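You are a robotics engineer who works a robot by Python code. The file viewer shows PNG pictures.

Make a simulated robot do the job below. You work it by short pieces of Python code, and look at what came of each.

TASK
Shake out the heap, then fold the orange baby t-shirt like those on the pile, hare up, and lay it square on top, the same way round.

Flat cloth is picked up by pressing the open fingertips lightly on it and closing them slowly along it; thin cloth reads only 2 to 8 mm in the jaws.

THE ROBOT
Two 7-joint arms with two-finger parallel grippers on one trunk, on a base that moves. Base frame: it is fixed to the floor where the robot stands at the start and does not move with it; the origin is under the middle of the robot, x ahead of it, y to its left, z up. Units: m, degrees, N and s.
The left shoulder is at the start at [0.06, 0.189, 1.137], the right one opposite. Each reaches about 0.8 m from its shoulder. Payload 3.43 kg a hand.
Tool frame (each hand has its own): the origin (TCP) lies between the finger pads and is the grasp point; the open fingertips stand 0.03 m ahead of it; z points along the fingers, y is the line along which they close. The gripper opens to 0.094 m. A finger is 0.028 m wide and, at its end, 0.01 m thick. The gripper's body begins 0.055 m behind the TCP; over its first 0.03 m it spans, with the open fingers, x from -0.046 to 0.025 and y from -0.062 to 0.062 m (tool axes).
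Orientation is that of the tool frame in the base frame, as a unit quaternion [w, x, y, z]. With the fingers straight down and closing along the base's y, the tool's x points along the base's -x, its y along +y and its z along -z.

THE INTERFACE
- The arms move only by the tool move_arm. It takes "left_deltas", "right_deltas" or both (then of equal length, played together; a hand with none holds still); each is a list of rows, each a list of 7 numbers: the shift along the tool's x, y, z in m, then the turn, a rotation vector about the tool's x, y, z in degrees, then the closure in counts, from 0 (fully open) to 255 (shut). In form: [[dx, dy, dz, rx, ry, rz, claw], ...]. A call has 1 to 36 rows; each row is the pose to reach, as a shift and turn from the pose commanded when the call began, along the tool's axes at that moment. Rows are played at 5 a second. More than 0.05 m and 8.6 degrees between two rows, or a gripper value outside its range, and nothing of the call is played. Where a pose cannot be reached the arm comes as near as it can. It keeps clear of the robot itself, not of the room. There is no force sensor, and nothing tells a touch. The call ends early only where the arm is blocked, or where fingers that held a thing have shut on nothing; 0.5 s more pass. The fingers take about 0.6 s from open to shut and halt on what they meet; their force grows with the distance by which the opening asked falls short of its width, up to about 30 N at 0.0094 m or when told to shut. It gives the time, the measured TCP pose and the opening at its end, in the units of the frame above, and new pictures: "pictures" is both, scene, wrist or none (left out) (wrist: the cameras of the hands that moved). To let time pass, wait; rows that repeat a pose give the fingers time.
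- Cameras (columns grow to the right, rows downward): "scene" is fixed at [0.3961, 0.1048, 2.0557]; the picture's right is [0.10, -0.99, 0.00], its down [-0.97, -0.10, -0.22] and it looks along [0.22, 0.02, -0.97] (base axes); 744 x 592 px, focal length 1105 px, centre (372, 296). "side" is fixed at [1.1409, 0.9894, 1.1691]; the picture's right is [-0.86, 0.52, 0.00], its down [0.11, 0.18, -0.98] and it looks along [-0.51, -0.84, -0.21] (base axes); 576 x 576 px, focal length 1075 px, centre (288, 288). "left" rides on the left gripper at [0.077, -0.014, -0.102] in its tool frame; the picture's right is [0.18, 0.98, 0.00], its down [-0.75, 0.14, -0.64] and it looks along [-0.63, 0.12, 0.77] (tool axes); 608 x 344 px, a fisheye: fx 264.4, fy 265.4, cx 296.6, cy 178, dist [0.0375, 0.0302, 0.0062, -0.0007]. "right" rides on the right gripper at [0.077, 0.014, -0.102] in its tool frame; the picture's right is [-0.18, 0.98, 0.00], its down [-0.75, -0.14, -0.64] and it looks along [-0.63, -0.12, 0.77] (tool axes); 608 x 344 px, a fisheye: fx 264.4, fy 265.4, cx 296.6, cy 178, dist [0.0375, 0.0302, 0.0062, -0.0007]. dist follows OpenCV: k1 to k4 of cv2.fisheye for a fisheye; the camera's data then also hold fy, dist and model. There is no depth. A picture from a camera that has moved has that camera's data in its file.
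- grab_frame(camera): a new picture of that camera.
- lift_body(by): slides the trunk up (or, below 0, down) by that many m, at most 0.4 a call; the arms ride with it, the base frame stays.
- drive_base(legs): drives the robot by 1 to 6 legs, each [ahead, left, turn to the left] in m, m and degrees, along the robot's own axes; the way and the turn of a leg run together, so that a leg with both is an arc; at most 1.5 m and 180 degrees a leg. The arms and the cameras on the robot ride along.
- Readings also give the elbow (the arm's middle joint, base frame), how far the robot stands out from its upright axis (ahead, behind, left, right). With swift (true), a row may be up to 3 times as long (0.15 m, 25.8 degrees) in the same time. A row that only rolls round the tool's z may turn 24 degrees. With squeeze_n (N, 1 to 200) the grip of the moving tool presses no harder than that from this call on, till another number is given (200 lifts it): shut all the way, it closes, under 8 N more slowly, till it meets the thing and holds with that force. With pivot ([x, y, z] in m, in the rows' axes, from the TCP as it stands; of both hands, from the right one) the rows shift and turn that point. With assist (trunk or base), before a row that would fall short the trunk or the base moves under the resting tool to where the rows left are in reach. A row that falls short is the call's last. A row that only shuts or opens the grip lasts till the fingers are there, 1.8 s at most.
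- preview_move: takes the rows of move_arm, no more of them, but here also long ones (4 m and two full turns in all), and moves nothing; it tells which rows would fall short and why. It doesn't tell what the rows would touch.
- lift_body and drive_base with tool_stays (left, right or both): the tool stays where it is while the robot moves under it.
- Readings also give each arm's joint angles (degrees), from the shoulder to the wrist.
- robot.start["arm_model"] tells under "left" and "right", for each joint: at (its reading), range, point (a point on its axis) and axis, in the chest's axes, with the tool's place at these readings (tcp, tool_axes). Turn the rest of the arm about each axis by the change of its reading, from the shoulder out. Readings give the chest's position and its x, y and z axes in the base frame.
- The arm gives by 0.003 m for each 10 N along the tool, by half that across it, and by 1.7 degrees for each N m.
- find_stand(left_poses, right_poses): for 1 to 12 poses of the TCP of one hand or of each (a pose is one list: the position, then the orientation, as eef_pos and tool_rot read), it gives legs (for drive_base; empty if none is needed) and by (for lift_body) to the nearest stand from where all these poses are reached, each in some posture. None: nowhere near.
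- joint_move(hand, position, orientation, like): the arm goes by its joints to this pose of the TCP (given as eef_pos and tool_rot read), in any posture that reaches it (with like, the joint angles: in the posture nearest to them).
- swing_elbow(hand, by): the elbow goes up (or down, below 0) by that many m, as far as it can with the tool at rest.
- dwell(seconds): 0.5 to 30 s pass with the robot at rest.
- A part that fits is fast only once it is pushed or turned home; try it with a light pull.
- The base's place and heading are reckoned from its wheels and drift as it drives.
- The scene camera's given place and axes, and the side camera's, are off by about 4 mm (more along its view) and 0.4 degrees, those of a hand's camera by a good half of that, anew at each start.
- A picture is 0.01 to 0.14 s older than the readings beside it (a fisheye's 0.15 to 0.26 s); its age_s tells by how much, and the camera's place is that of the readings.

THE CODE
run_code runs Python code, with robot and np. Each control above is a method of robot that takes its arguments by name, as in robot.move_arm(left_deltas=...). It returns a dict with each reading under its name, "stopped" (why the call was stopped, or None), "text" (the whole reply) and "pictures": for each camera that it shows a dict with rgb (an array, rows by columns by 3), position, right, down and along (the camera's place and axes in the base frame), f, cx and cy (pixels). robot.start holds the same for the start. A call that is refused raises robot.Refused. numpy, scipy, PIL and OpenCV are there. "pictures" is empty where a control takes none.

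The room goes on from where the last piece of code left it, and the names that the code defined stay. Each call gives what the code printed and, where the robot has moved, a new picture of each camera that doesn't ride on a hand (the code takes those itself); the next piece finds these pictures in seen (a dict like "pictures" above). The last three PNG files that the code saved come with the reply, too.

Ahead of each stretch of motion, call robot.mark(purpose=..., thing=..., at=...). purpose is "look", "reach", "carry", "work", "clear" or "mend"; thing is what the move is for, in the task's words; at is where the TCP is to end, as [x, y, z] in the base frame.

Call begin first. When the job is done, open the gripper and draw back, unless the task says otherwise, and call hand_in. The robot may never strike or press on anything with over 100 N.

Request:
begin()

```text
The code runs in /workdir/runs/start0.
t: 0.0
left_eef_pos: [0.4083, 0.313, 1.0291]
left_tool_rot: [0.004, 0.0, 1.0, 0.0]
left_finger_gap: 0.094
left_joint angles: [19.7, 15.1, 16.7, 104.4, 0.2, 43.2, -19.8]
left_elbow: [0.2059, 0.241, 1.4069]
right_eef_pos: [0.3423, -0.0796, 1.1142]
right_tool_rot: [0.003, -0.001, 1.0, 0.0]
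right_finger_gap: 0.094
right_joint angles: [-21.2, -2.0, 12.5, 114.1, -0.1, 55.0, 21.2]
right_elbow: [0.1138, -0.168, 1.445]
trunk travel left (down, up): [-0.709, 0.281]
robot x, y, heading: [0.0006, 0.0011, 0.1]
stands out: [0.46, 0.23, 0.37, 0.27]
chest position: [0.0012, 0.0004, 1.1363]
chest axes: [[1.0, 0.0, -0.0011], [0.0, 1.0, -0.0006], [0.0011, 0.0006, 1.0]]
at 0 s; pictures: scene, side
```

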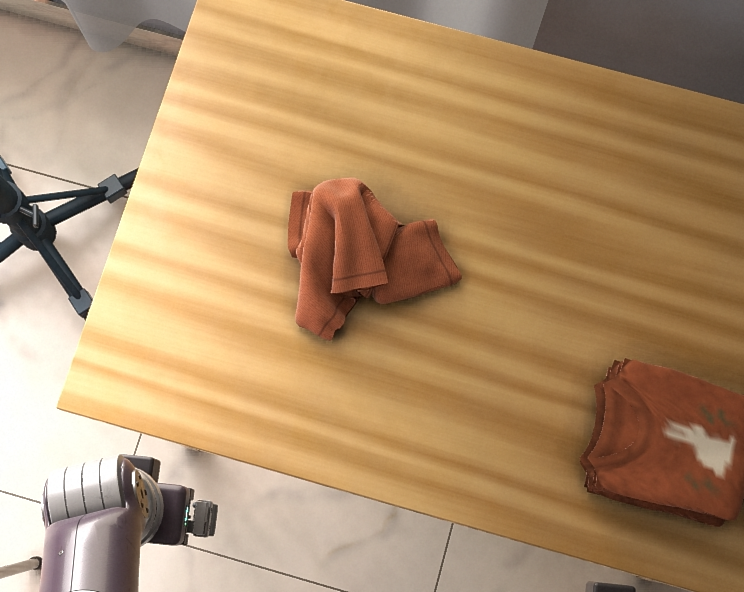

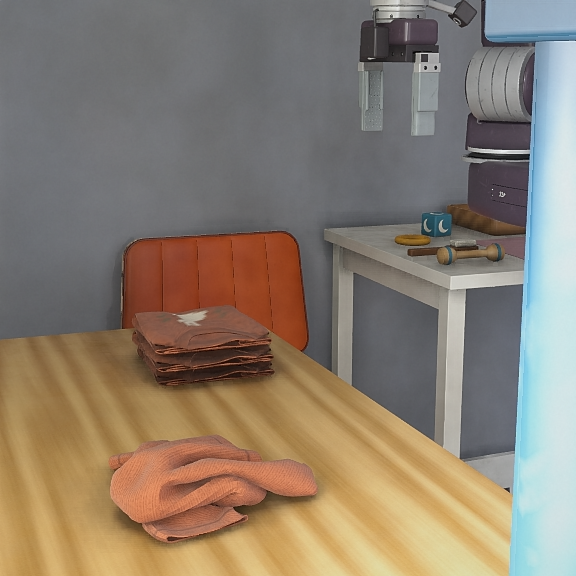

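```python
import os, json
from PIL import Image
print(os.getcwd(), os.listdir('.'))
s=robot.start
for k,v in s.items():
    if k!='pictures': print(k, v if k!='text' else '')
for k,p in s['pictures'].items():
    print(k,{a:b for a,b in p.items() if a!='rgb'})
for c in ['left','right']:
    r=robot.grab_frame(camera=c)
    p=r['pictures'][c]
    print({a:b for a,b in p.items() if a!='rgb'})
    Image.fromarray(p['rgb']).resize((1216,688),Image.LANCZOS).save(f'{c}.png')
p=s['pictures']['scene']
Image.fromarray(p['rgb']).resize((1488,1184),Image.LANCZOS).save('sc.png')
```

```text
/workdir/runs/start0 ['now.json', '.link', '.new', '.mark', '.shown', 'printed.txt', 'pics']
stopped None
text 
t 0.0
left_eef_pos [0.4083, 0.313, 1.0291]
left_tool_rot [0.004, 0.0, 1.0, 0.0]
left_finger_gap 0.094
left_joint angles [19.7, 15.1, 16.7, 104.4, 0.2, 43.2, -19.8]
left_elbow [0.2059, 0.241, 1.4069]
right_eef_pos [0.3423, -0.0796, 1.1142]
right_tool_rot [0.003, -0.001, 1.0, 0.0]
right_finger_gap 0.094
right_joint angles [-21.2, -2.0, 12.5, 114.1, -0.1, 55.0, 21.2]
right_elbow [0.1138, -0.168, 1.445]
trunk travel left (down, up) [-0.709, 0.281]
robot x, y, heading [0.0006, 0.0011, 0.1]
stands out [0.46, 0.23, 0.37, 0.27]
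chest position [0.0012, 0.0004, 1.1363]
chest axes [[1.0, 0.0, -0.0011], [0.0, 1.0, -0.0006], [0.0011, 0.0006, 1.0]]
arm_model {'left': {'at': [19.68, 15.14, 16.71, 104.42, 0.21, 43.17, -19.84], 'range': [[-129.0, 129.0], [-18.0, 155.0], [-26.0, 95.0], [2.0, 147.0], [-164.0, 164.0], [-115.0, 55.0], [-172.0, 172.0]], 'point': [[0.0589, 0.1882, -0.0994], [0.0588, 0.1882, 0.0006], [0.0977, 0.2021, 0.1539], [0.2042, 0.2401, 0.2706], [0.2841, 0.2687, 0.2321], [0.404, 0.3116, 0.0993], [0.4048, 0.3117, 0.0293]], 'axis': [[-0.0011, -0.0006, 1.0], [-0.3368, 0.9416, 0.0002], [-0.3368, 0.9416, 0.0002], [-0.3368, 0.9416, 0.0002], [-0.6516, -0.2332, 0.7218], [-0.3392, 0.9407, -0.0023], [-0.011, -0.0015, 0.9999]], 'slides': [False, False, False, False, False, False, False], 'tcp': [0.4062, 0.3119, -0.1057], 'tool_axes': [[-0.9999, 0.0002, -0.011], [0.0002, 1.0, 0.0015], [0.011, 0.0015, -0.9999]]}, 'right': {'at': [-21.2, -1.95, 12.51, 114.06, -0.15, 55.01, 21.18], 'range': [[-129.0, 129.0], [-18.0, 155.0], [-26.0, 95.0], [2.0, 147.0], [-164.0, 164.0], [-115.0, 55.0], [-172.0, 172.0]], 'point': [[0.0589, -0.1894, -0.0996], [0.0588, -0.1895, 0.0004], [0.0536, -0.1915, 0.159], [0.1123, -0.1688, 0.3088], [0.1971, -0.1359, 0.2883], [0.3383, -0.0811, 0.184], [0.3389, -0.081, 0.114]], 'axis': [[0.0011, 0.0006, -1.0], [-0.3616, 0.9323, 0.0001], [-0.3616, 0.9323, 0.0001], [-0.3616, 0.9323, 0.0001], [0.7678, 0.2979, -0.5672], [-0.363, 0.9318, -0.002], [0.0078, 0.0009, -1.0]], 'slides': [False, False, False, False, False, False, False], 'tcp': [0.3399, -0.0809, -0.021], 'tool_axes': [[-1.0, -0.0018, -0.0078], [-0.0018, 1.0, 0.0009], [0.0078, 0.0009, -1.0]]}}
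scene {'position': array([0.3961, 0.1048, 2.0557]), 'right': array([ 0.1035, -0.9946,  0.    ]), 'down': array([-0.9692, -0.1009, -0.2245]), 'along': array([ 0.2233,  0.0232, -0.9745]), 'f': 1104.7, 'cx': 372.0, 'cy': 296.0, 'age_s': 0.095}
right {'position': array([ 0.2659, -0.066 ,  1.2147]), 'right': array([1.837e-01, 9.829e-01, 9.000e-04]), 'down': array([ 0.7504, -0.1408,  0.6458]), 'along': array([ 0.635 , -0.1179, -0.7635]), 'f': 264.4, 'cx': 296.6, 'cy': 178.0, 'fy': 265.4, 'dist': array([ 0.0375,  0.0302,  0.0062, -0.0007]), 'model': 'fisheye', 'age_s': 0.181}
left {'position': array([0.33  , 0.2989, 1.1317]), 'right': array([-0.1823,  0.9832, -0.0012]), 'down': array([0.7486, 0.1396, 0.6482]), 'along': array([ 0.6375,  0.1173, -0.7615]), 'f': 264.4, 'cx': 296.6, 'cy': 178.0, 'fy': 265.4, 'dist': array([ 0.0375,  0.0302,  0.0062, -0.0007]), 'model': 'fisheye', 'age_s': 0.202}
side {'position': array([1.1409, 0.9894, 1.1691]), 'right': array([-0.8558,  0.5173,  0.    ]), 'down': array([ 0.1081,  0.1788, -0.9779]), 'along': array([-0.5059, -0.8369, -0.2089]), 'f': 1074.8, 'cx': 288.0, 'cy': 288.0, 'age_s': 0.101}
{'position': array([0.33  , 0.2989, 1.1317]), 'right': array([-0.1823,  0.9832, -0.0012]), 'down': array([0.7486, 0.1396, 0.6482]), 'along': array([ 0.6375,  0.1173, -0.7615]), 'f': 264.4, 'cx': 296.6, 'cy': 178.0, 'fy': 265.4, 'dist': array([ 0.0375,  0.0302,  0.0062, -0.0007]), 'model': 'fisheye', 'age_s': 0.202}
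{'position': array([ 0.2659, -0.066 ,  1.2147]), 'right': array([1.837e-01, 9.829e-01, 9.000e-04]), 'down': array([ 0.7504, -0.1408,  0.6458]), 'along': array([ 0.635 , -0.1179, -0.7635]), 'f': 264.4, 'cx': 296.6, 'cy': 178.0, 'fy': 265.4, 'dist': array([ 0.0375,  0.0302,  0.0062, -0.0007]), 'model': 'fisheye', 'age_s': 0.181}
at 0 s; pictures: left.png, right.png, sc.png
```

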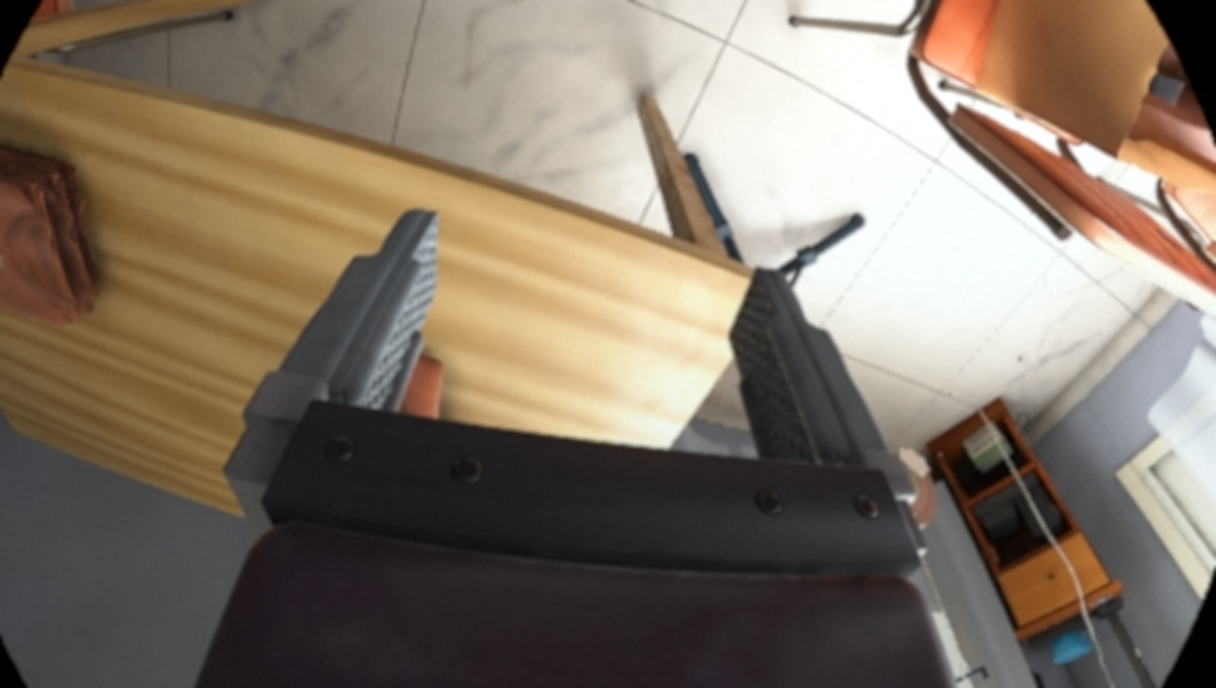

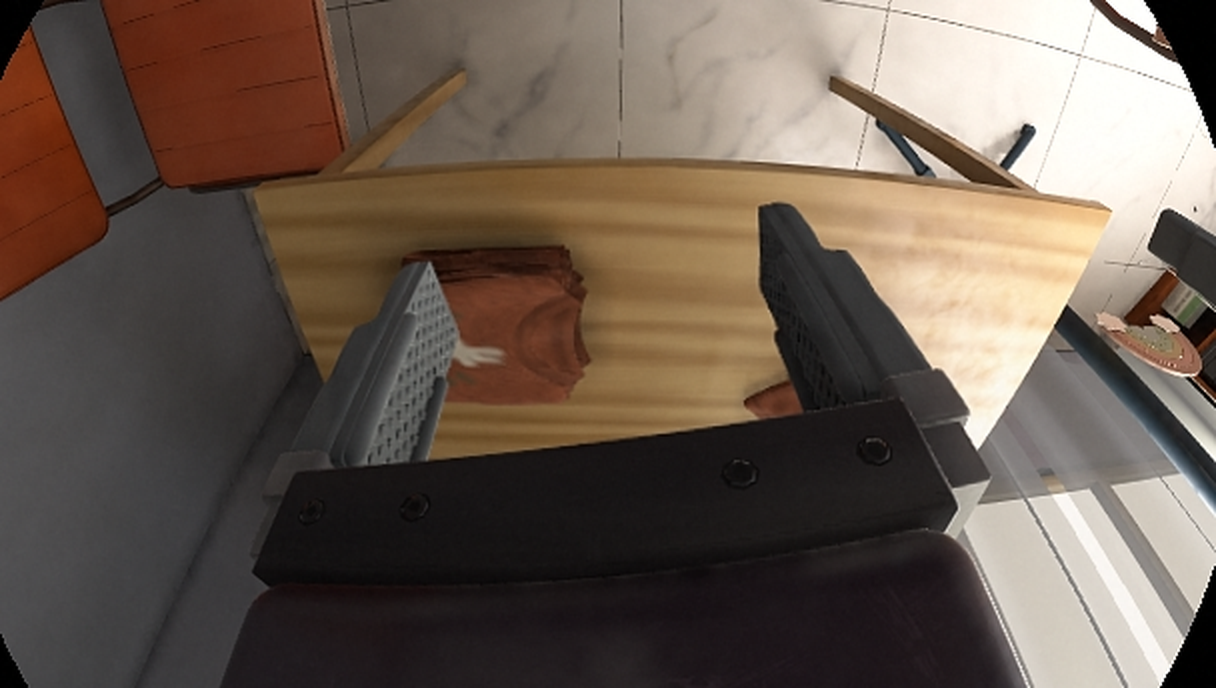

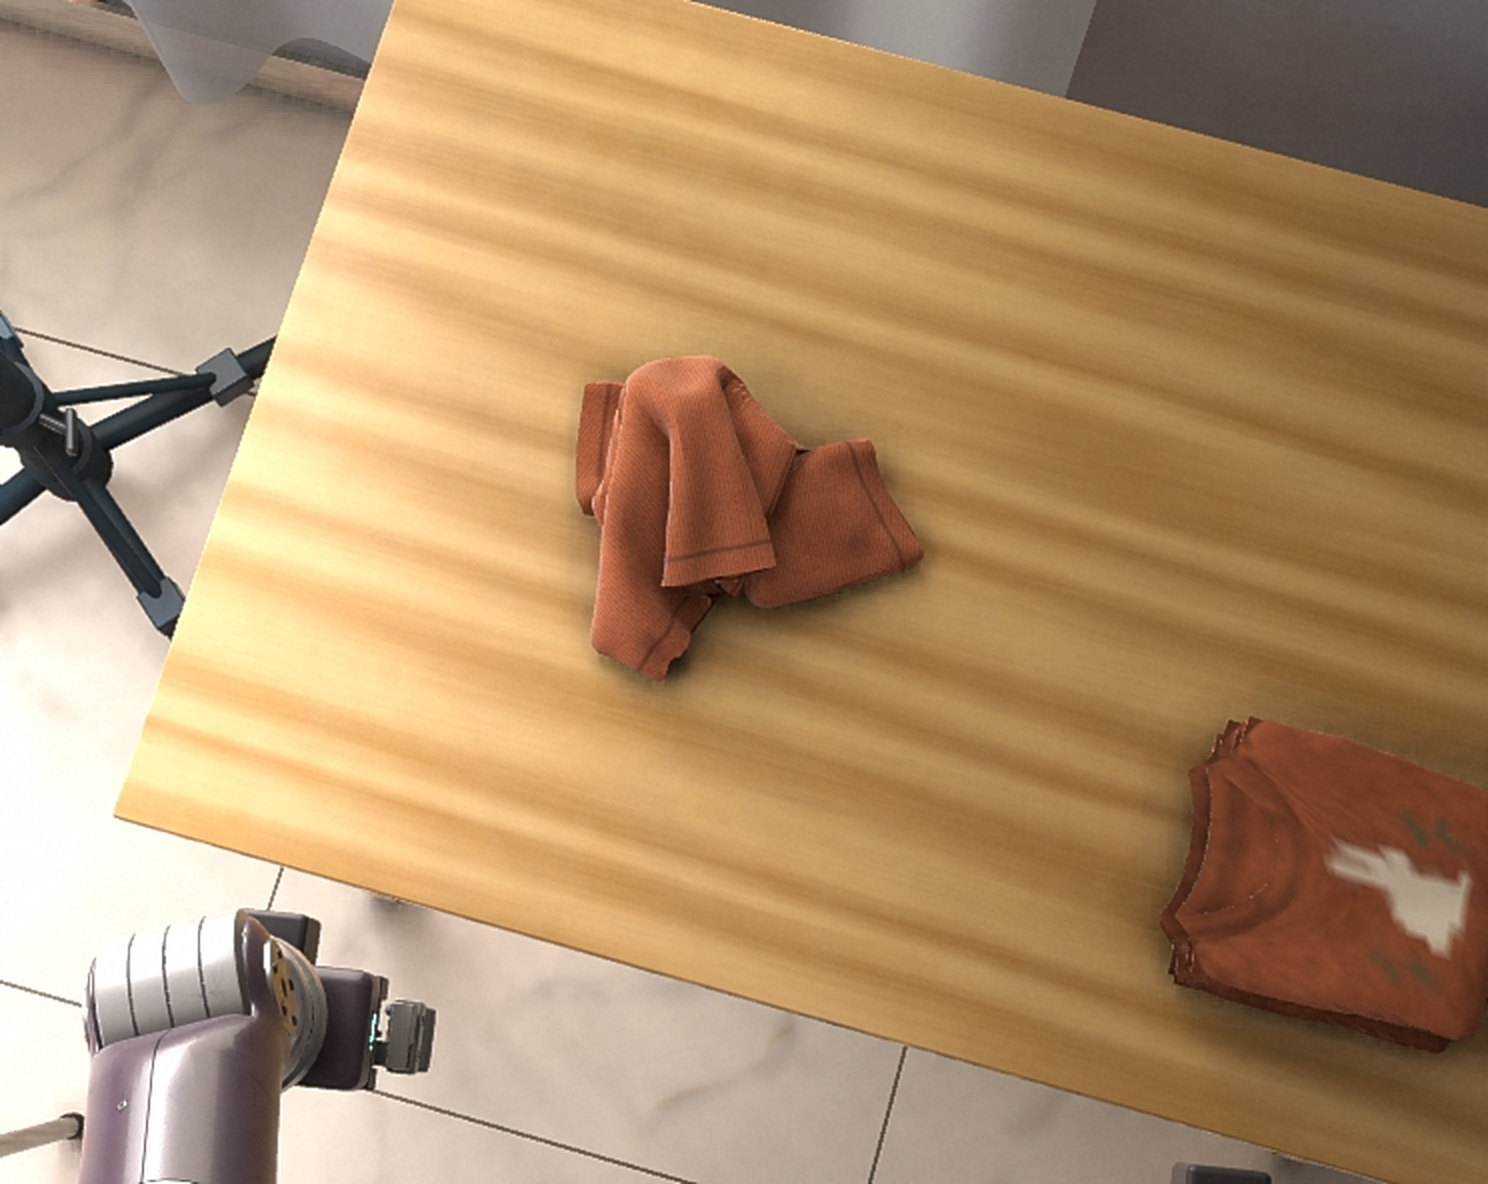

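```python
import cv2
from scipy.spatial.transform import Rotation as Rot
def crop(p,box,k,name):
    im=Image.fromarray(p['rgb']).crop(box)
    im=im.resize((int(im.width*k),int(im.height*k)),Image.BICUBIC)
    im.save(name)
def ray(p,u,v):
    if p.get('model')=='fisheye':
        K=np.array([[p['f'],0,p['cx']],[0,p['fy'],p['cy']],[0,0,1.]])
        x,y=cv2.fisheye.undistortPoints(np.array([[[u,v]]],float),K,np.array(p['dist'],float))[0,0]
    else:
        x=(u-p['cx'])/p['f']; y=(v-p['cy'])/p['f']
    d=np.array(p['along'])+x*np.array(p['right'])+y*np.array(p['down'])
    return np.array(p['position']),d/np.linalg.norm(d)
def onz(p,u,v,z):
    o,d=ray(p,u,v); return o+d*(z-o[2])/d[2]
def proj(p,X):
    X=np.atleast_2d(np.array(X,float))-np.array(p['position'])
    c=np.stack([X@p['right'],X@p['down'],X@p['along']],1)
    if p.get('model')=='fisheye':
        r=np.hypot(c[:,0],c[:,1]); th=np.arctan2(r,c[:,2]); k=p['dist']
        td=th*(1+k[0]*th**2+k[1]*th**4+k[2]*th**6+k[3]*th**8)
        return np.stack([p['cx']+p['f']*td*c[:,0]/(r+1e-12),p['cy']+p['fy']*td*c[:,1]/(r+1e-12)],1)
    return np.stack([p['cx']+p['f']*c[:,0]/c[:,2],p['cy']+p['f']*c[:,1]/c[:,2]],1)
def tri(*obs):
    A=np.zeros((3,3));b=np.zeros(3);R=[]
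    for p,u,v in obs:
        o,d=ray(p,u,v);M=np.eye(3)-np.outer(d,d);A+=M;b+=M@o;R.append((o,M))
    X=np.linalg.solve(A,b)
    return X.round(4),[round(float(np.linalg.norm(M@(X-o))),4) for o,M in R]
P0=robot.start['pictures']
crop(P0['side'],(90,280,340,560),5,'a.png')
crop(P0['scene'],(270,160,480,360),6,'b.png')
crop(P0['scene'],(560,340,744,540),6,'c.png')
```

```text
at 0 s; pictures: a.png, b.png, c.png
```

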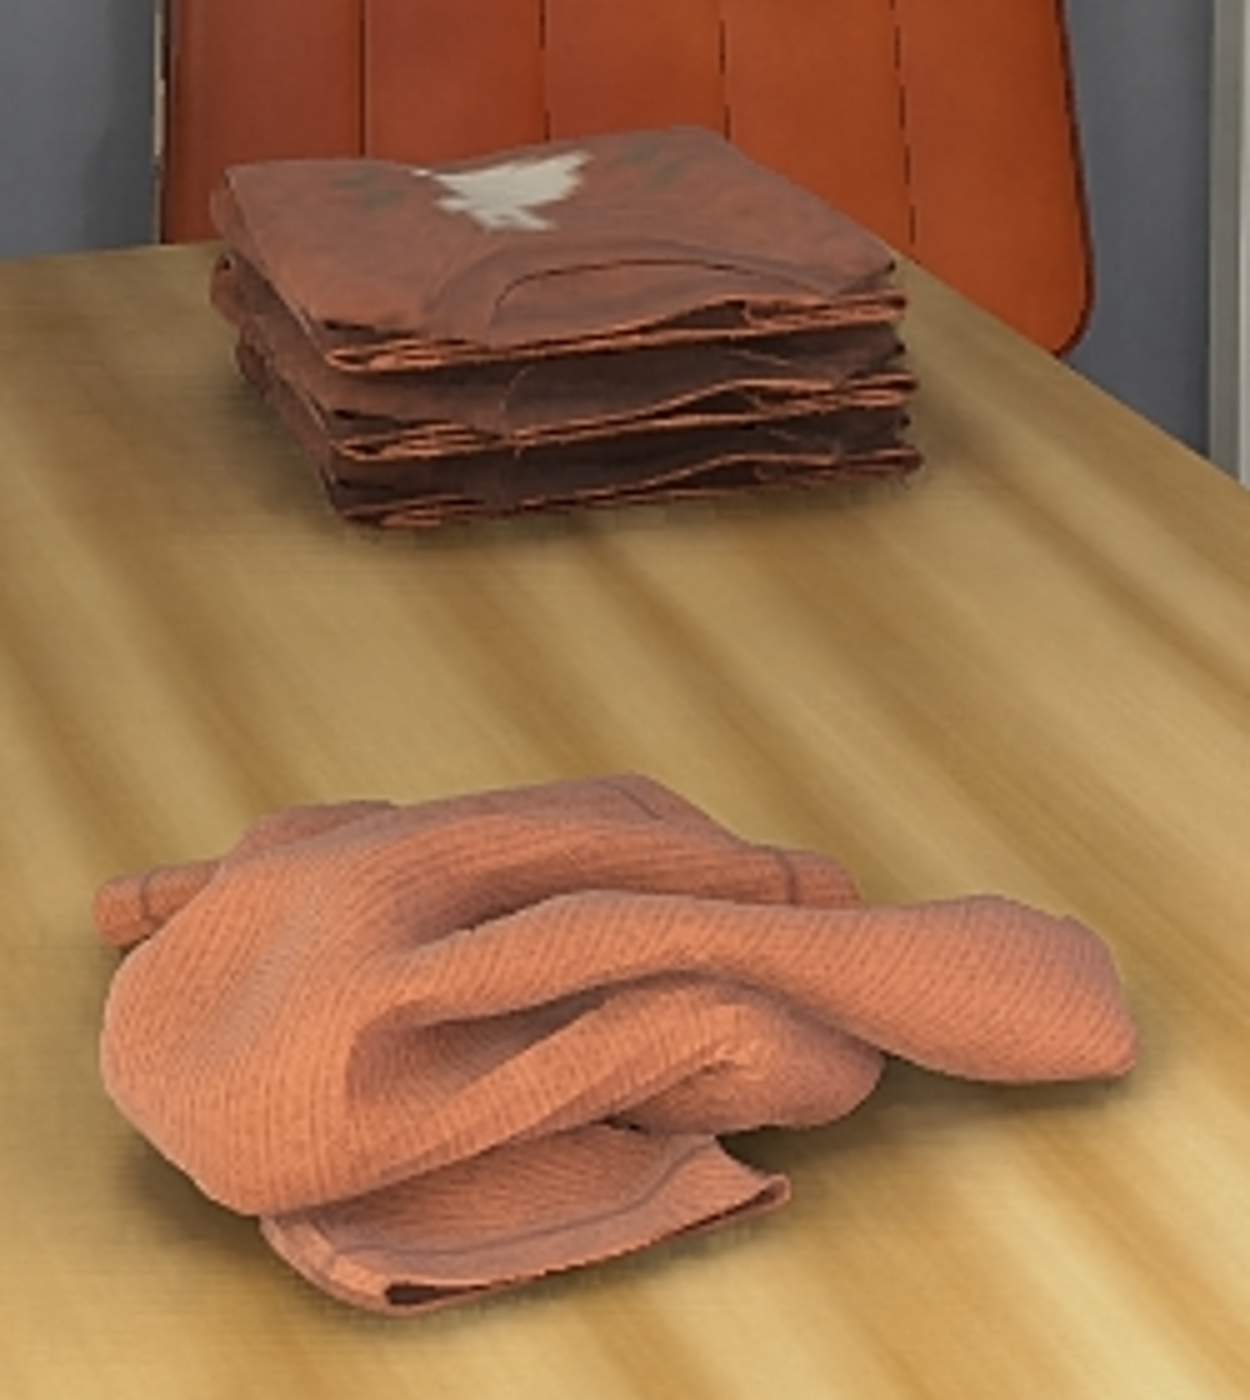

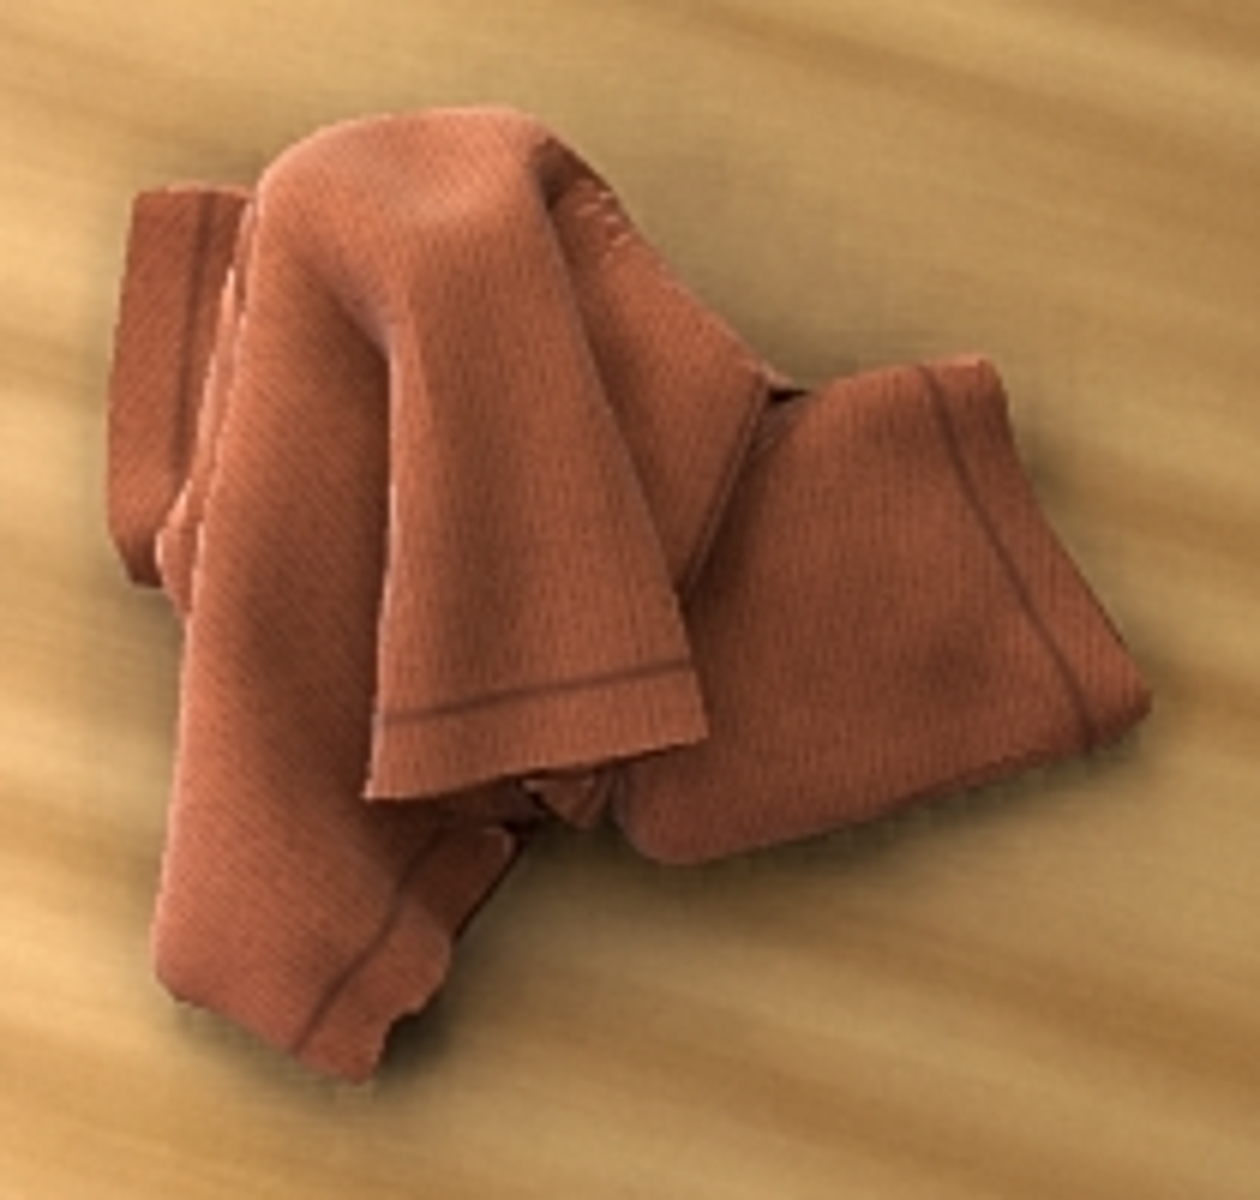

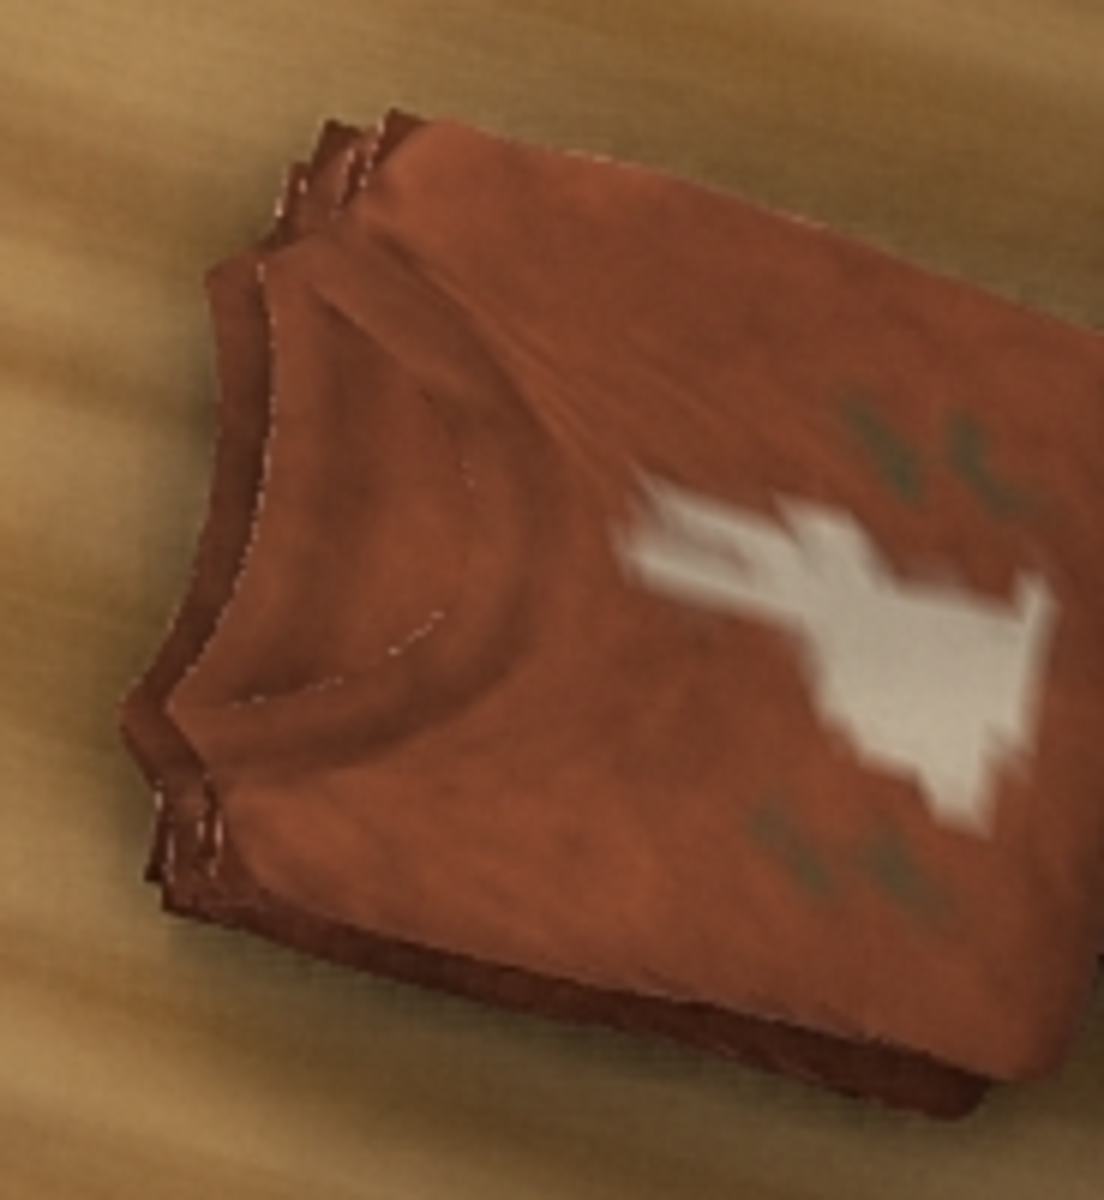

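```python
sc,sd,L0,R0=P0['scene'],P0['side'],P0['left'],P0['right']
print('hem corner',tri((sc,292.5,192.5),(sd,167,540)))
print('hem corner2',tri((sc,291.7,256.7),(sd,247.6,517.6)))
print('table corner',tri((sc,57,408),(R0,555,104)))
print('top flap corners',tri((sc,270+707/6,160+738/6),(sd,90+640/5,280+775/5)))
print('tip',tri((sc,270+360/6,160+1080/6),(sd,90+1135/5,280+1050/5)))
print('right far corner',tri((sc,270+985/6,160+360/6),(sd,90+100/5,280+900/5)))
print('hare ear',tri((sc,560+635/6,340+560/6),(sd,90+550/5,280+226/5)))
print('hare tail',tri((sc,560+975/6,340+825/6),(sd,90+590/5,280+152/5)))
print('hare foot',tri((sc,560+1040/6,340+575/6),(sd,90+415/5,280+172/5)))
print('pile corner far',tri((sc,560+390/6,340+110/6),(sd,90+328/5,280+325/5)))
for z in [0.72,0.74,0.76,0.78,0.8]:
    a=onz(sc,57,408,z);b=onz(sc,680,590,z);c=onz(sd,300,351,z);d=onz(sd,512,492,z)
    t=(b-a)/np.linalg.norm(b-a);n=np.cross(t,[0,0,1])
    print(z,a.round(3),b.round(3),c.round(3),d.round(3),(c-a)@n,(d-a)@n, np.degrees(np.arctan2(t[1],t[0])))
```

```text
hem corner (array([0.8047, 0.2435, 0.7859]), [0.0003, 0.0003])
hem corner2 (array([0.7254, 0.2352, 0.7839]), [0.0, 0.0])
table corner (array([0.5201, 0.4838, 0.7783]), [0.0018, 0.0018])
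top flap corners (array([0.6952, 0.1188, 0.8174]), [0.0021, 0.0021])
tip (array([0.6277, 0.1826, 0.77  ]), [0.0057, 0.0057])
right far corner (array([0.7849, 0.071 , 0.7939]), [0.0004, 0.0004])
hare ear (array([ 0.5529, -0.2026,  0.8383]), [0.0017, 0.0017])
hare tail (array([ 0.5104, -0.2652,  0.84  ]), [0.0025, 0.0025])
hare foot (array([ 0.557 , -0.276 ,  0.8381]), [0.0027, 0.0027])
pile corner far (array([ 0.634 , -0.1553,  0.8342]), [0.0001, 0.0001])
0.72 [0.524 0.502 0.72 ] [ 0.389 -0.258  0.72 ] [ 0.282 -0.395  0.72 ] [0.385 0.198 0.72 ] 0.08091978497994239 0.08326667094690018 -100.10155526572964
0.74 [0.522 0.496 0.74 ] [ 0.389 -0.253  0.74 ] [ 0.32  -0.333  0.74 ] [0.419 0.233 0.74 ] 0.05323518121232839 0.05547755210616394 -100.10155526572963
0.76 [0.52 0.49 0.76] [ 0.389 -0.247  0.76 ] [ 0.359 -0.272  0.76 ] [0.453 0.269 0.76 ] 0.02555057744471427 0.02768843326542762 -100.10155526572964
0.78 [0.518 0.484 0.78 ] [ 0.389 -0.242  0.78 ] [ 0.397 -0.21   0.78 ] [0.486 0.304 0.78 ] -0.0021340263228998542 -0.00010068557530853309 -100.10155526572963
0.8 [0.516 0.478 0.8  ] [ 0.389 -0.236  0.8  ] [ 0.435 -0.148  0.8  ] [0.52  0.339 0.8  ] -0.029818630090514085 -0.027889804416044845 -100.10155526572964
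at 0 s; pictures: none, as the robot has not moved
```

```python
ZT=0.779
TH=np.radians(-10.1)
RT=np.array([[np.cos(TH),-np.sin(TH),0],[np.sin(TH),np.cos(TH),0],[0,0,1]])
def T2B(p): return np.asarray(p,float)@RT.T
def B2T(p): return np.asarray(p,float)@RT
def ortho(p,z,name,u0=0.38,u1=0.95,v0=-0.28,v1=0.6,res=0.0006,grid=0.05,marks=()):
    H=int((u1-u0)/res);W=int((v1-v0)/res)
    uu,vv=np.meshgrid(u1-np.arange(H)*res,v1-np.arange(W)*res,indexing='ij')
    X=T2B(np.stack([uu.ravel(),vv.ravel(),np.full(uu.size,z)],1))
    q=proj(p,X).astype(np.float32)-0.5
    im=cv2.remap(np.ascontiguousarray(p['rgb']),q[:,0].reshape(H,W),q[:,1].reshape(H,W),cv2.INTER_CUBIC)
    ov=im.copy()
    if grid:
        for u in np.arange(np.ceil(u0/grid)*grid,u1,grid):
            r=int(round((u1-u)/res));cv2.line(ov,(0,r),(W,r),(0,60,255),1);cv2.putText(im,f'{u:.2f}',(2,r-3),0,0.5,(0,0,200),1,cv2.LINE_AA)
        for v in np.arange(np.ceil(v0/grid)*grid,v1,grid):
            c=int(round((v1-v)/res));cv2.line(ov,(c,0),(c,H),(0,60,255),1);cv2.putText(im,f'{v:.2f}',(c+2,14),0,0.5,(0,0,200),1,cv2.LINE_AA)
        im=cv2.addWeighted(im,0.75,ov,0.25,0)
    for m in marks:
        cv2.circle(im,(int(round((v1-m[1])/res)),int(round((u1-m[0])/res))),4,(0,255,0),-1)
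    if name: Image.fromarray(im).save(name)
    return im
ortho(sc,ZT+0.02,'a.png')
ortho(sc,0.837,'b.png',0.47,0.70,-0.25,0.0,0.00025,0.02)
ortho(R0,0.837,'c.png',0.47,0.70,-0.25,0.0,0.00025,0.02)
AM=robot.start['arm_model']
def fk(side,q):
    m=AM[side];R=np.eye(3);t=np.zeros(3);pts=[]
    for i in range(7):
        a=np.array(m['axis'][i]);p=np.array(m['point'][i]);a=a/np.linalg.norm(a)
        pts.append(R@p+t)
        Ri=Rot.from_rotvec(a*np.radians(q[i]-m['at'][i])).as_matrix()
        t=R@(p-Ri@p)+t;R=R@Ri
    return R@np.array(m['tcp'])+t,R@np.array(m['tool_axes']).T,np.array(pts)
print(fk('left',AM['left']['at']))
print(B2T(onz(sc,57,408,ZT)),B2T(onz(sc,196,0,ZT)),B2T(onz(sc,744,103,ZT)),B2T(onz(R0,128,92,ZT)))
for uv in [(231,39),(416,39),(430,62),(514,65)]:
    print(B2T(onz(R0,*uv,0)))
```

```text
(array([ 0.4062,  0.3119, -0.1057]), array([[-9.999e-01,  2.000e-04,  1.100e-02],
       [ 2.000e-04,  1.000e+00,  1.500e-03],
       [-1.100e-02,  1.500e-03, -9.999e-01]]), array([[ 0.0589,  0.1882, -0.0994],
       [ 0.0588,  0.1882,  0.0006],
       [ 0.0977,  0.2021,  0.1539],
       [ 0.2042,  0.2401,  0.2706],
       [ 0.2841,  0.2687,  0.2321],
       [ 0.404 ,  0.3116,  0.0993],
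       [ 0.4048,  0.3117,  0.0293]]))
[0.42539711 0.56787905 0.779     ] [0.96176556 0.5737531  0.779     ] [ 1.01647337 -0.1202642   0.779     ] [ 0.4244084  -0.34150847  0.779     ]
[ 0.48746947 -0.31221488  0.        ]
[0.47016873 0.53132581 0.        ]
[0.5731859  0.62684627 0.        ]
[0.52079346 1.14673144 0.        ]
at 0 s; pictures: a.png, b.png, c.png
```

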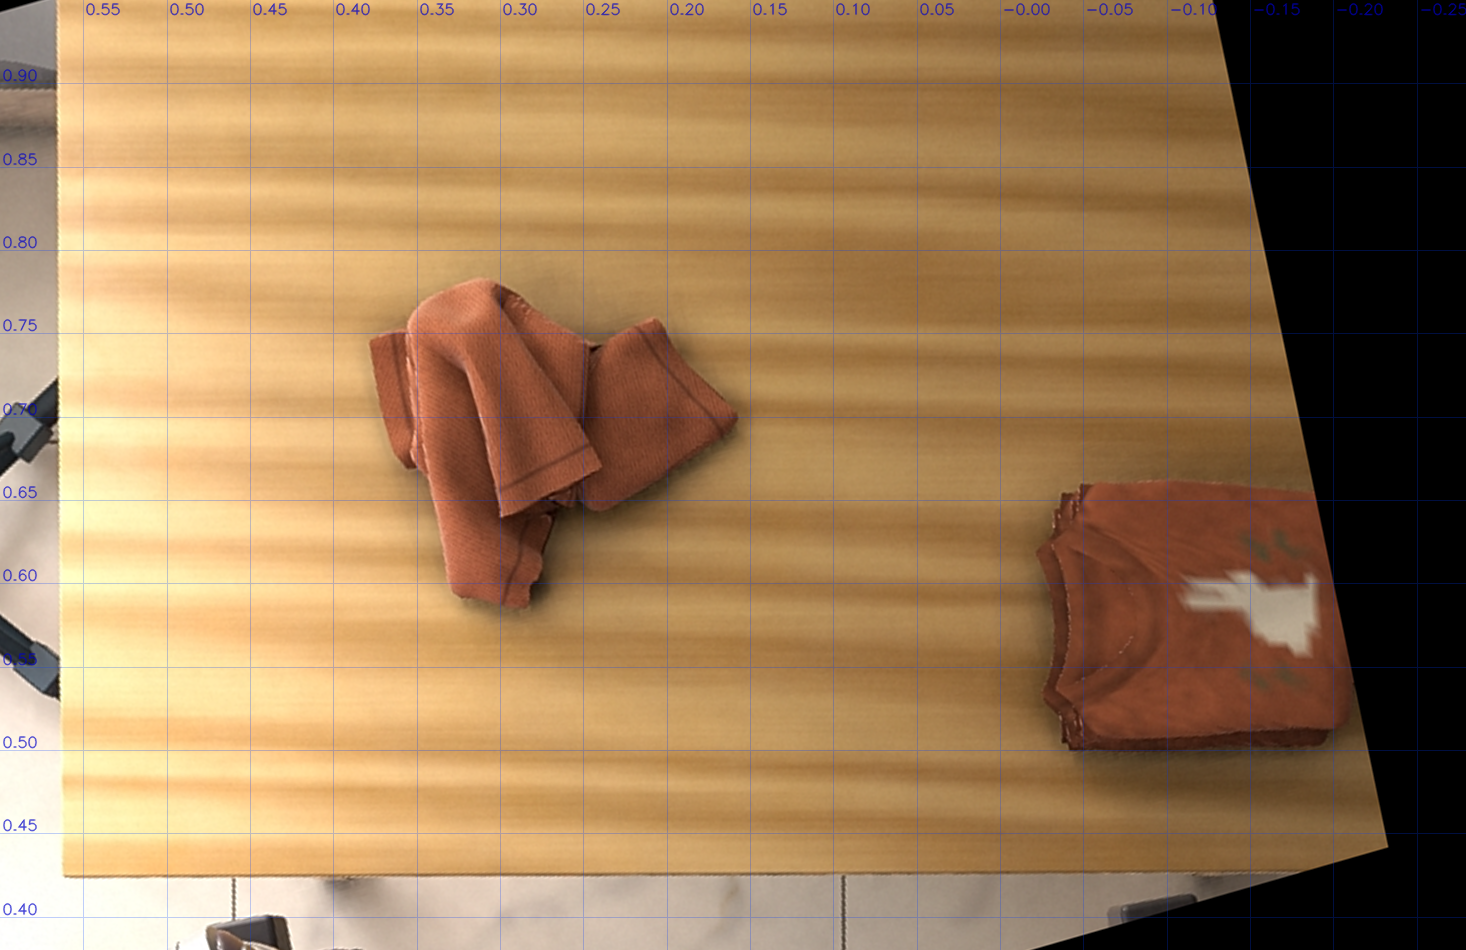

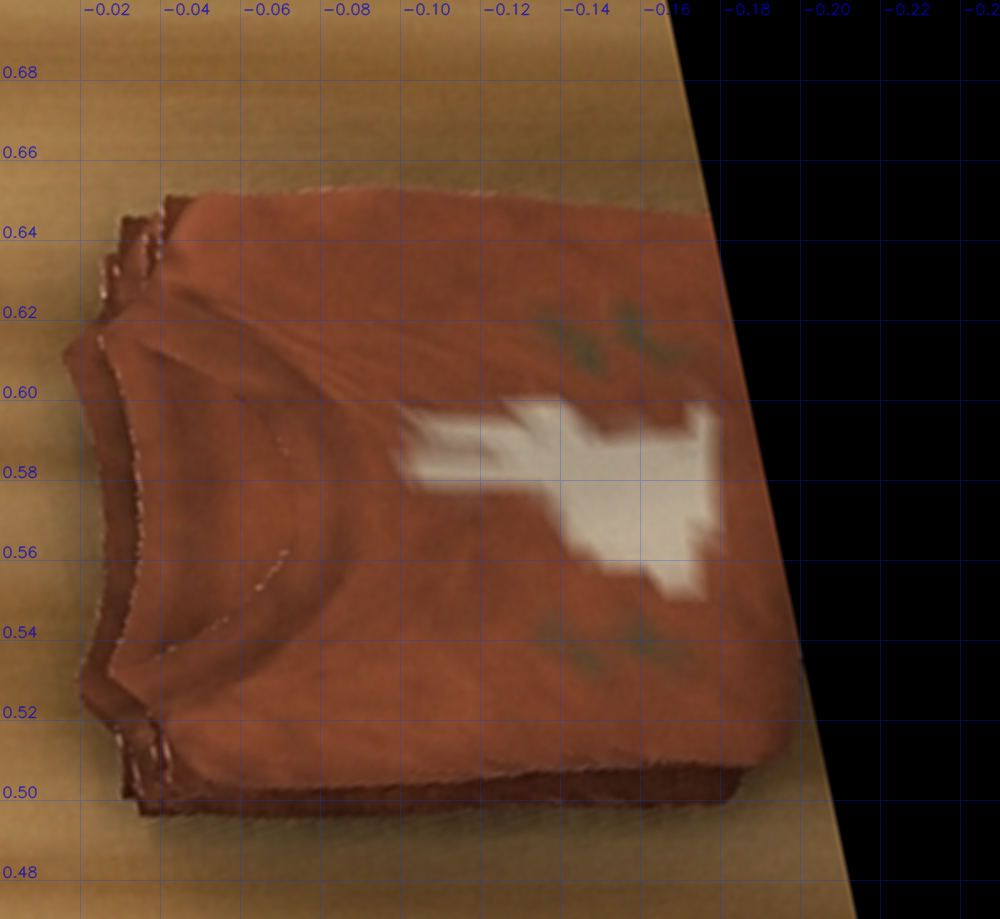

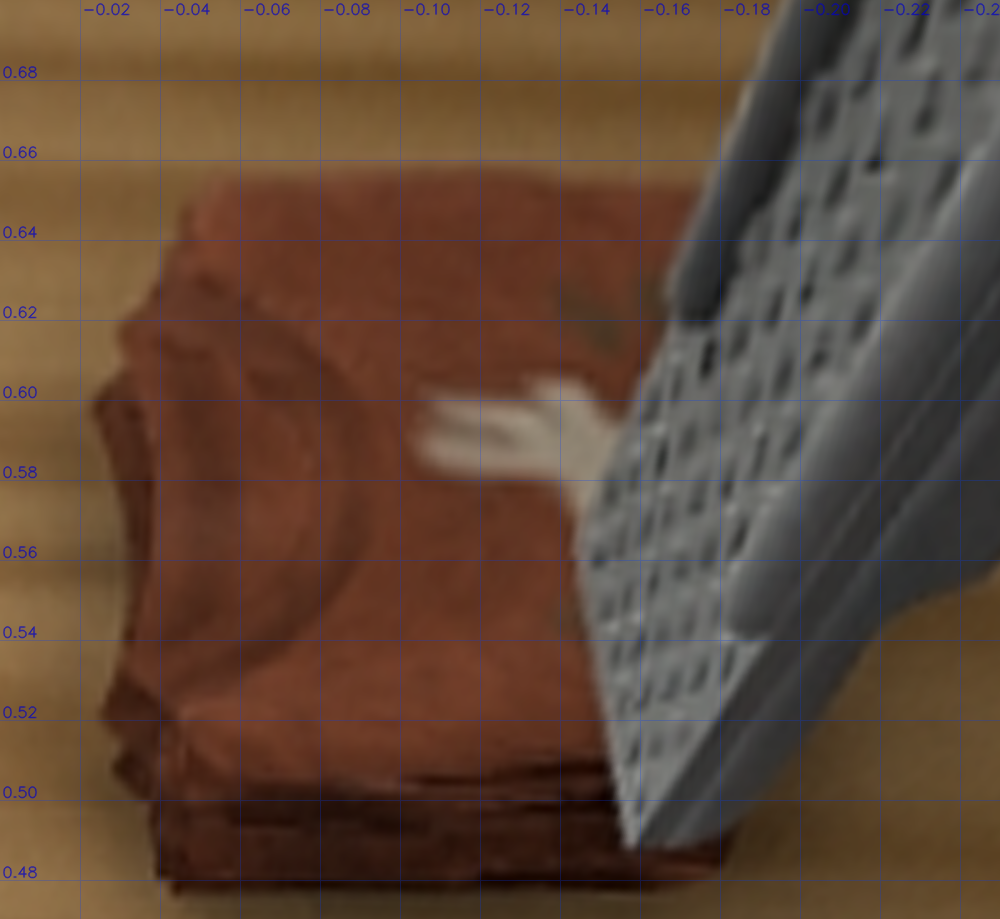

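```python
tgt=T2B([0.18,0.22,0])
b=Rot.from_euler('z',5.05,degrees=True).apply(tgt)
robot.mark(purpose='reach',thing='the heap (orange baby t-shirt)',at=T2B([0.588,0.533,1.03]).tolist())
r=robot.drive_base(legs=[[float(b[0]),float(b[1]),-10.2]])
print(r['text'])
LAST=r
print(B2T(r['left_eef_pos']),B2T(r['right_eef_pos']),B2T(r['chest position']))
for c in ['left','right']:
    p=robot.grab_frame(camera=c)['pictures'][c]
    crop(p,(0,0,608,344),2,f'{c}.png')
    globals()['P1'+c]=p
```

```text
t: 2.1
left_eef_pos: [0.6747, 0.4163, 1.0305]
left_tool_rot: [0.005, 0.095, 0.995, 0.0]
left_finger_gap: 0.094
left_joint angles: [19.7, 15.0, 16.7, 104.6, 0.2, 43.2, -19.9]
left_elbow: [0.4641, 0.384, 1.4069]
right_eef_pos: [0.5355, 0.0428, 1.115]
right_tool_rot: [0.003, 0.094, 0.996, 0.0]
right_finger_gap: 0.094
right_joint angles: [-21.2, -2.1, 12.5, 114.2, -0.2, 55.0, 21.2]
right_elbow: [0.2969, 0.0001, 1.4449]
trunk travel left (down, up): [-0.709, 0.281]
robot x, y, heading: [0.2191, 0.186, -10.8]
stands out: [0.46, 0.26, 0.37, 0.27]
chest position: [0.2166, 0.1862, 1.1366]
chest axes: [[0.9821, -0.1886, 0.0008], [0.1886, 0.9821, 0.0006], [-0.0008, -0.0004, 1.0]]
[0.59123913 0.5281686  1.0305    ] [0.51969576 0.13604562 1.115     ] [0.1805901  0.22129892 1.1366    ]
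at 2 s; pictures: scene, side, left.png, right.png
```

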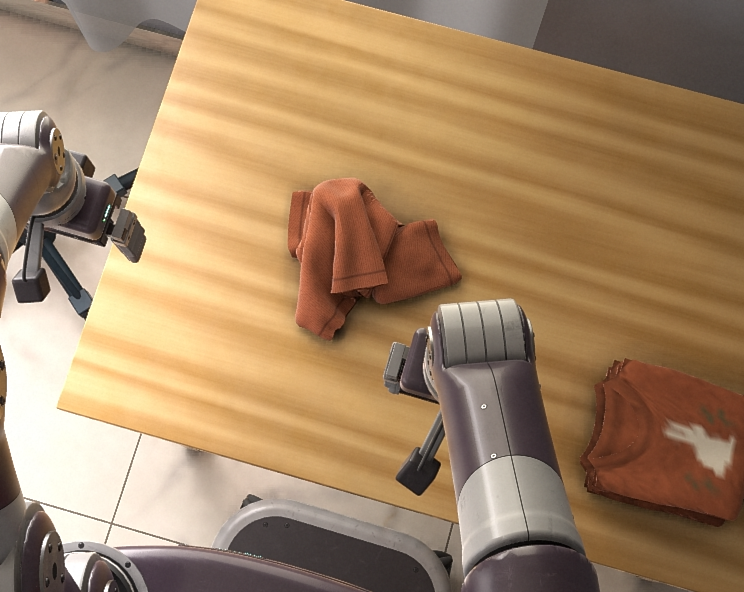

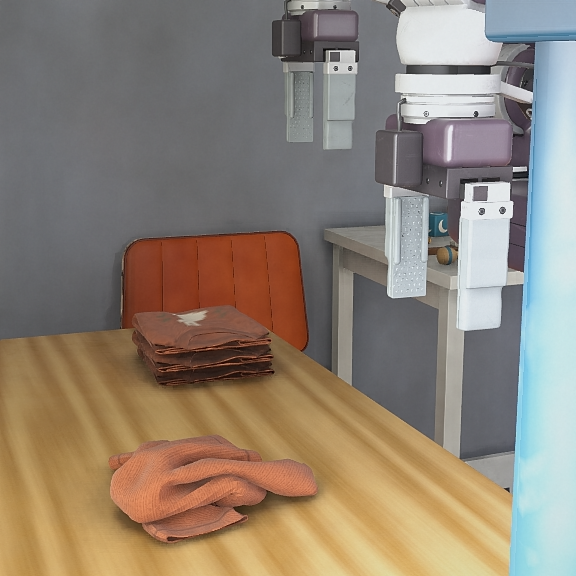

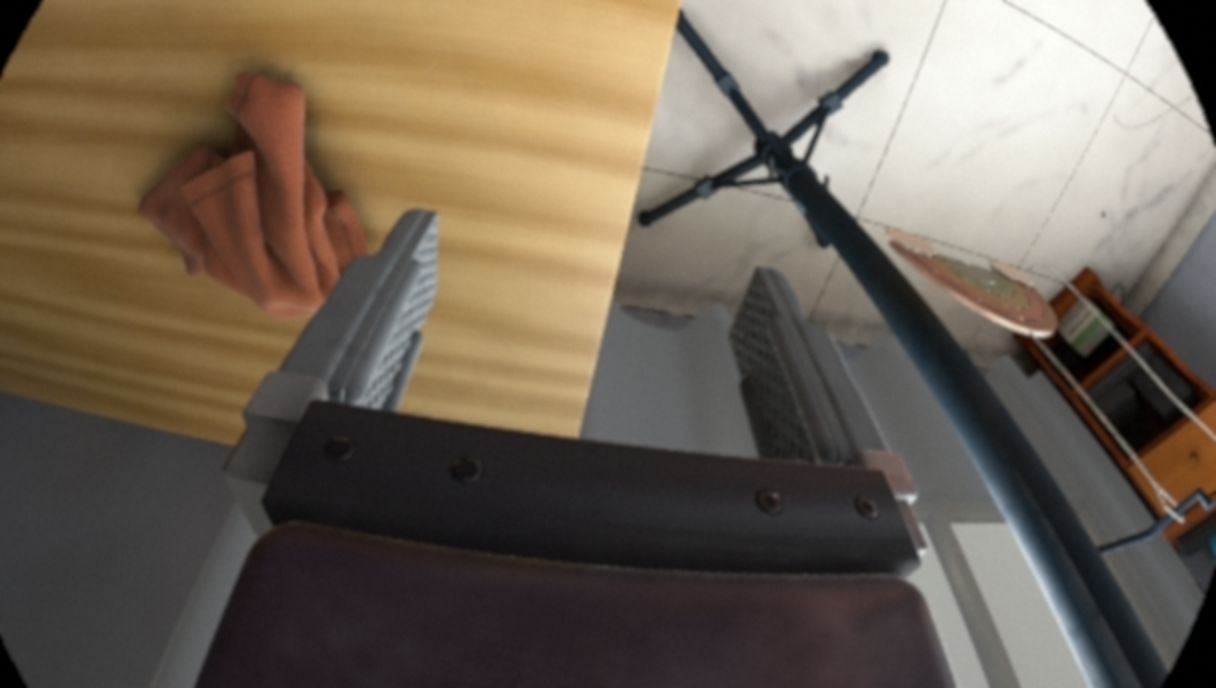

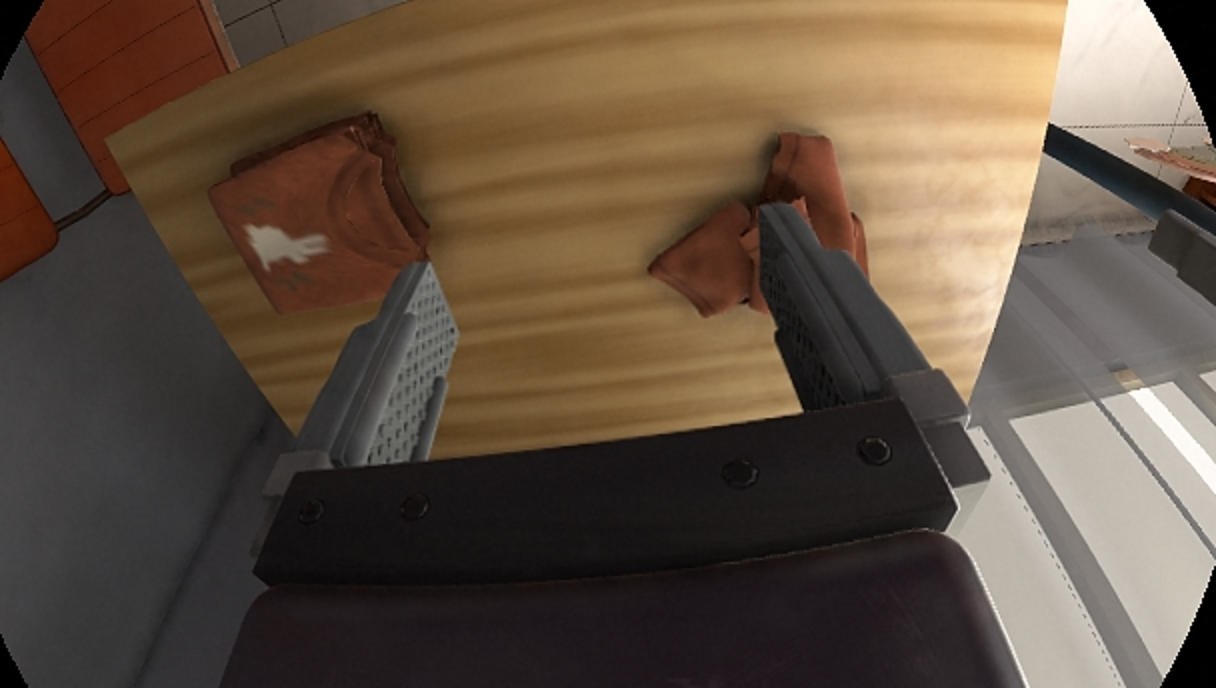

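```python
def q2R(q): return Rot.from_quat([q[1],q[2],q[3],q[0]]).as_matrix()
def pose(r,s): return np.array(r[s+'_eef_pos']),q2R(r[s+'_tool_rot'])
def fingers(r,s):
    p,R=pose(r,s);g=r[s+'_finger_gap']/2
    return [np.array([p+R@np.array([x,sg*y,0.03]) for x,y in [(-.014,g),(.014,g),(.014,g+.01),(-.014,g+.01)]]) for sg in (1,-1)]
def overlay(p,polys,box,k,name):
    im=np.array(Image.fromarray(p['rgb']).crop(box).resize((int((box[2]-box[0])*k),int((box[3]-box[1])*k)),Image.BICUBIC))
    for P in polys:
        q=(proj(p,P)-np.array(box[:2]))*k
        if len(q)==1: cv2.circle(im,tuple(int(a) for a in q[0]),4,(0,255,0),-1)
        else: cv2.polylines(im,[q.round().astype(np.int32)],True,(0,255,0),1,cv2.LINE_AA)
    Image.fromarray(im).save(name)
pol=fingers(LAST,'left')+fingers(LAST,'right')
overlay(seen['side'],pol,(260,100,530,350),4,'a.png')
overlay(seen['scene'],pol,(60,140,460,420),3.5,'b.png')
i1=ortho(P1right,0.80,None,0.42,0.85,-0.25,0.45,0.0006)
Image.fromarray(i1).save('c.png')
```

```text
at 2 s; pictures: a.png, b.png, c.png
```

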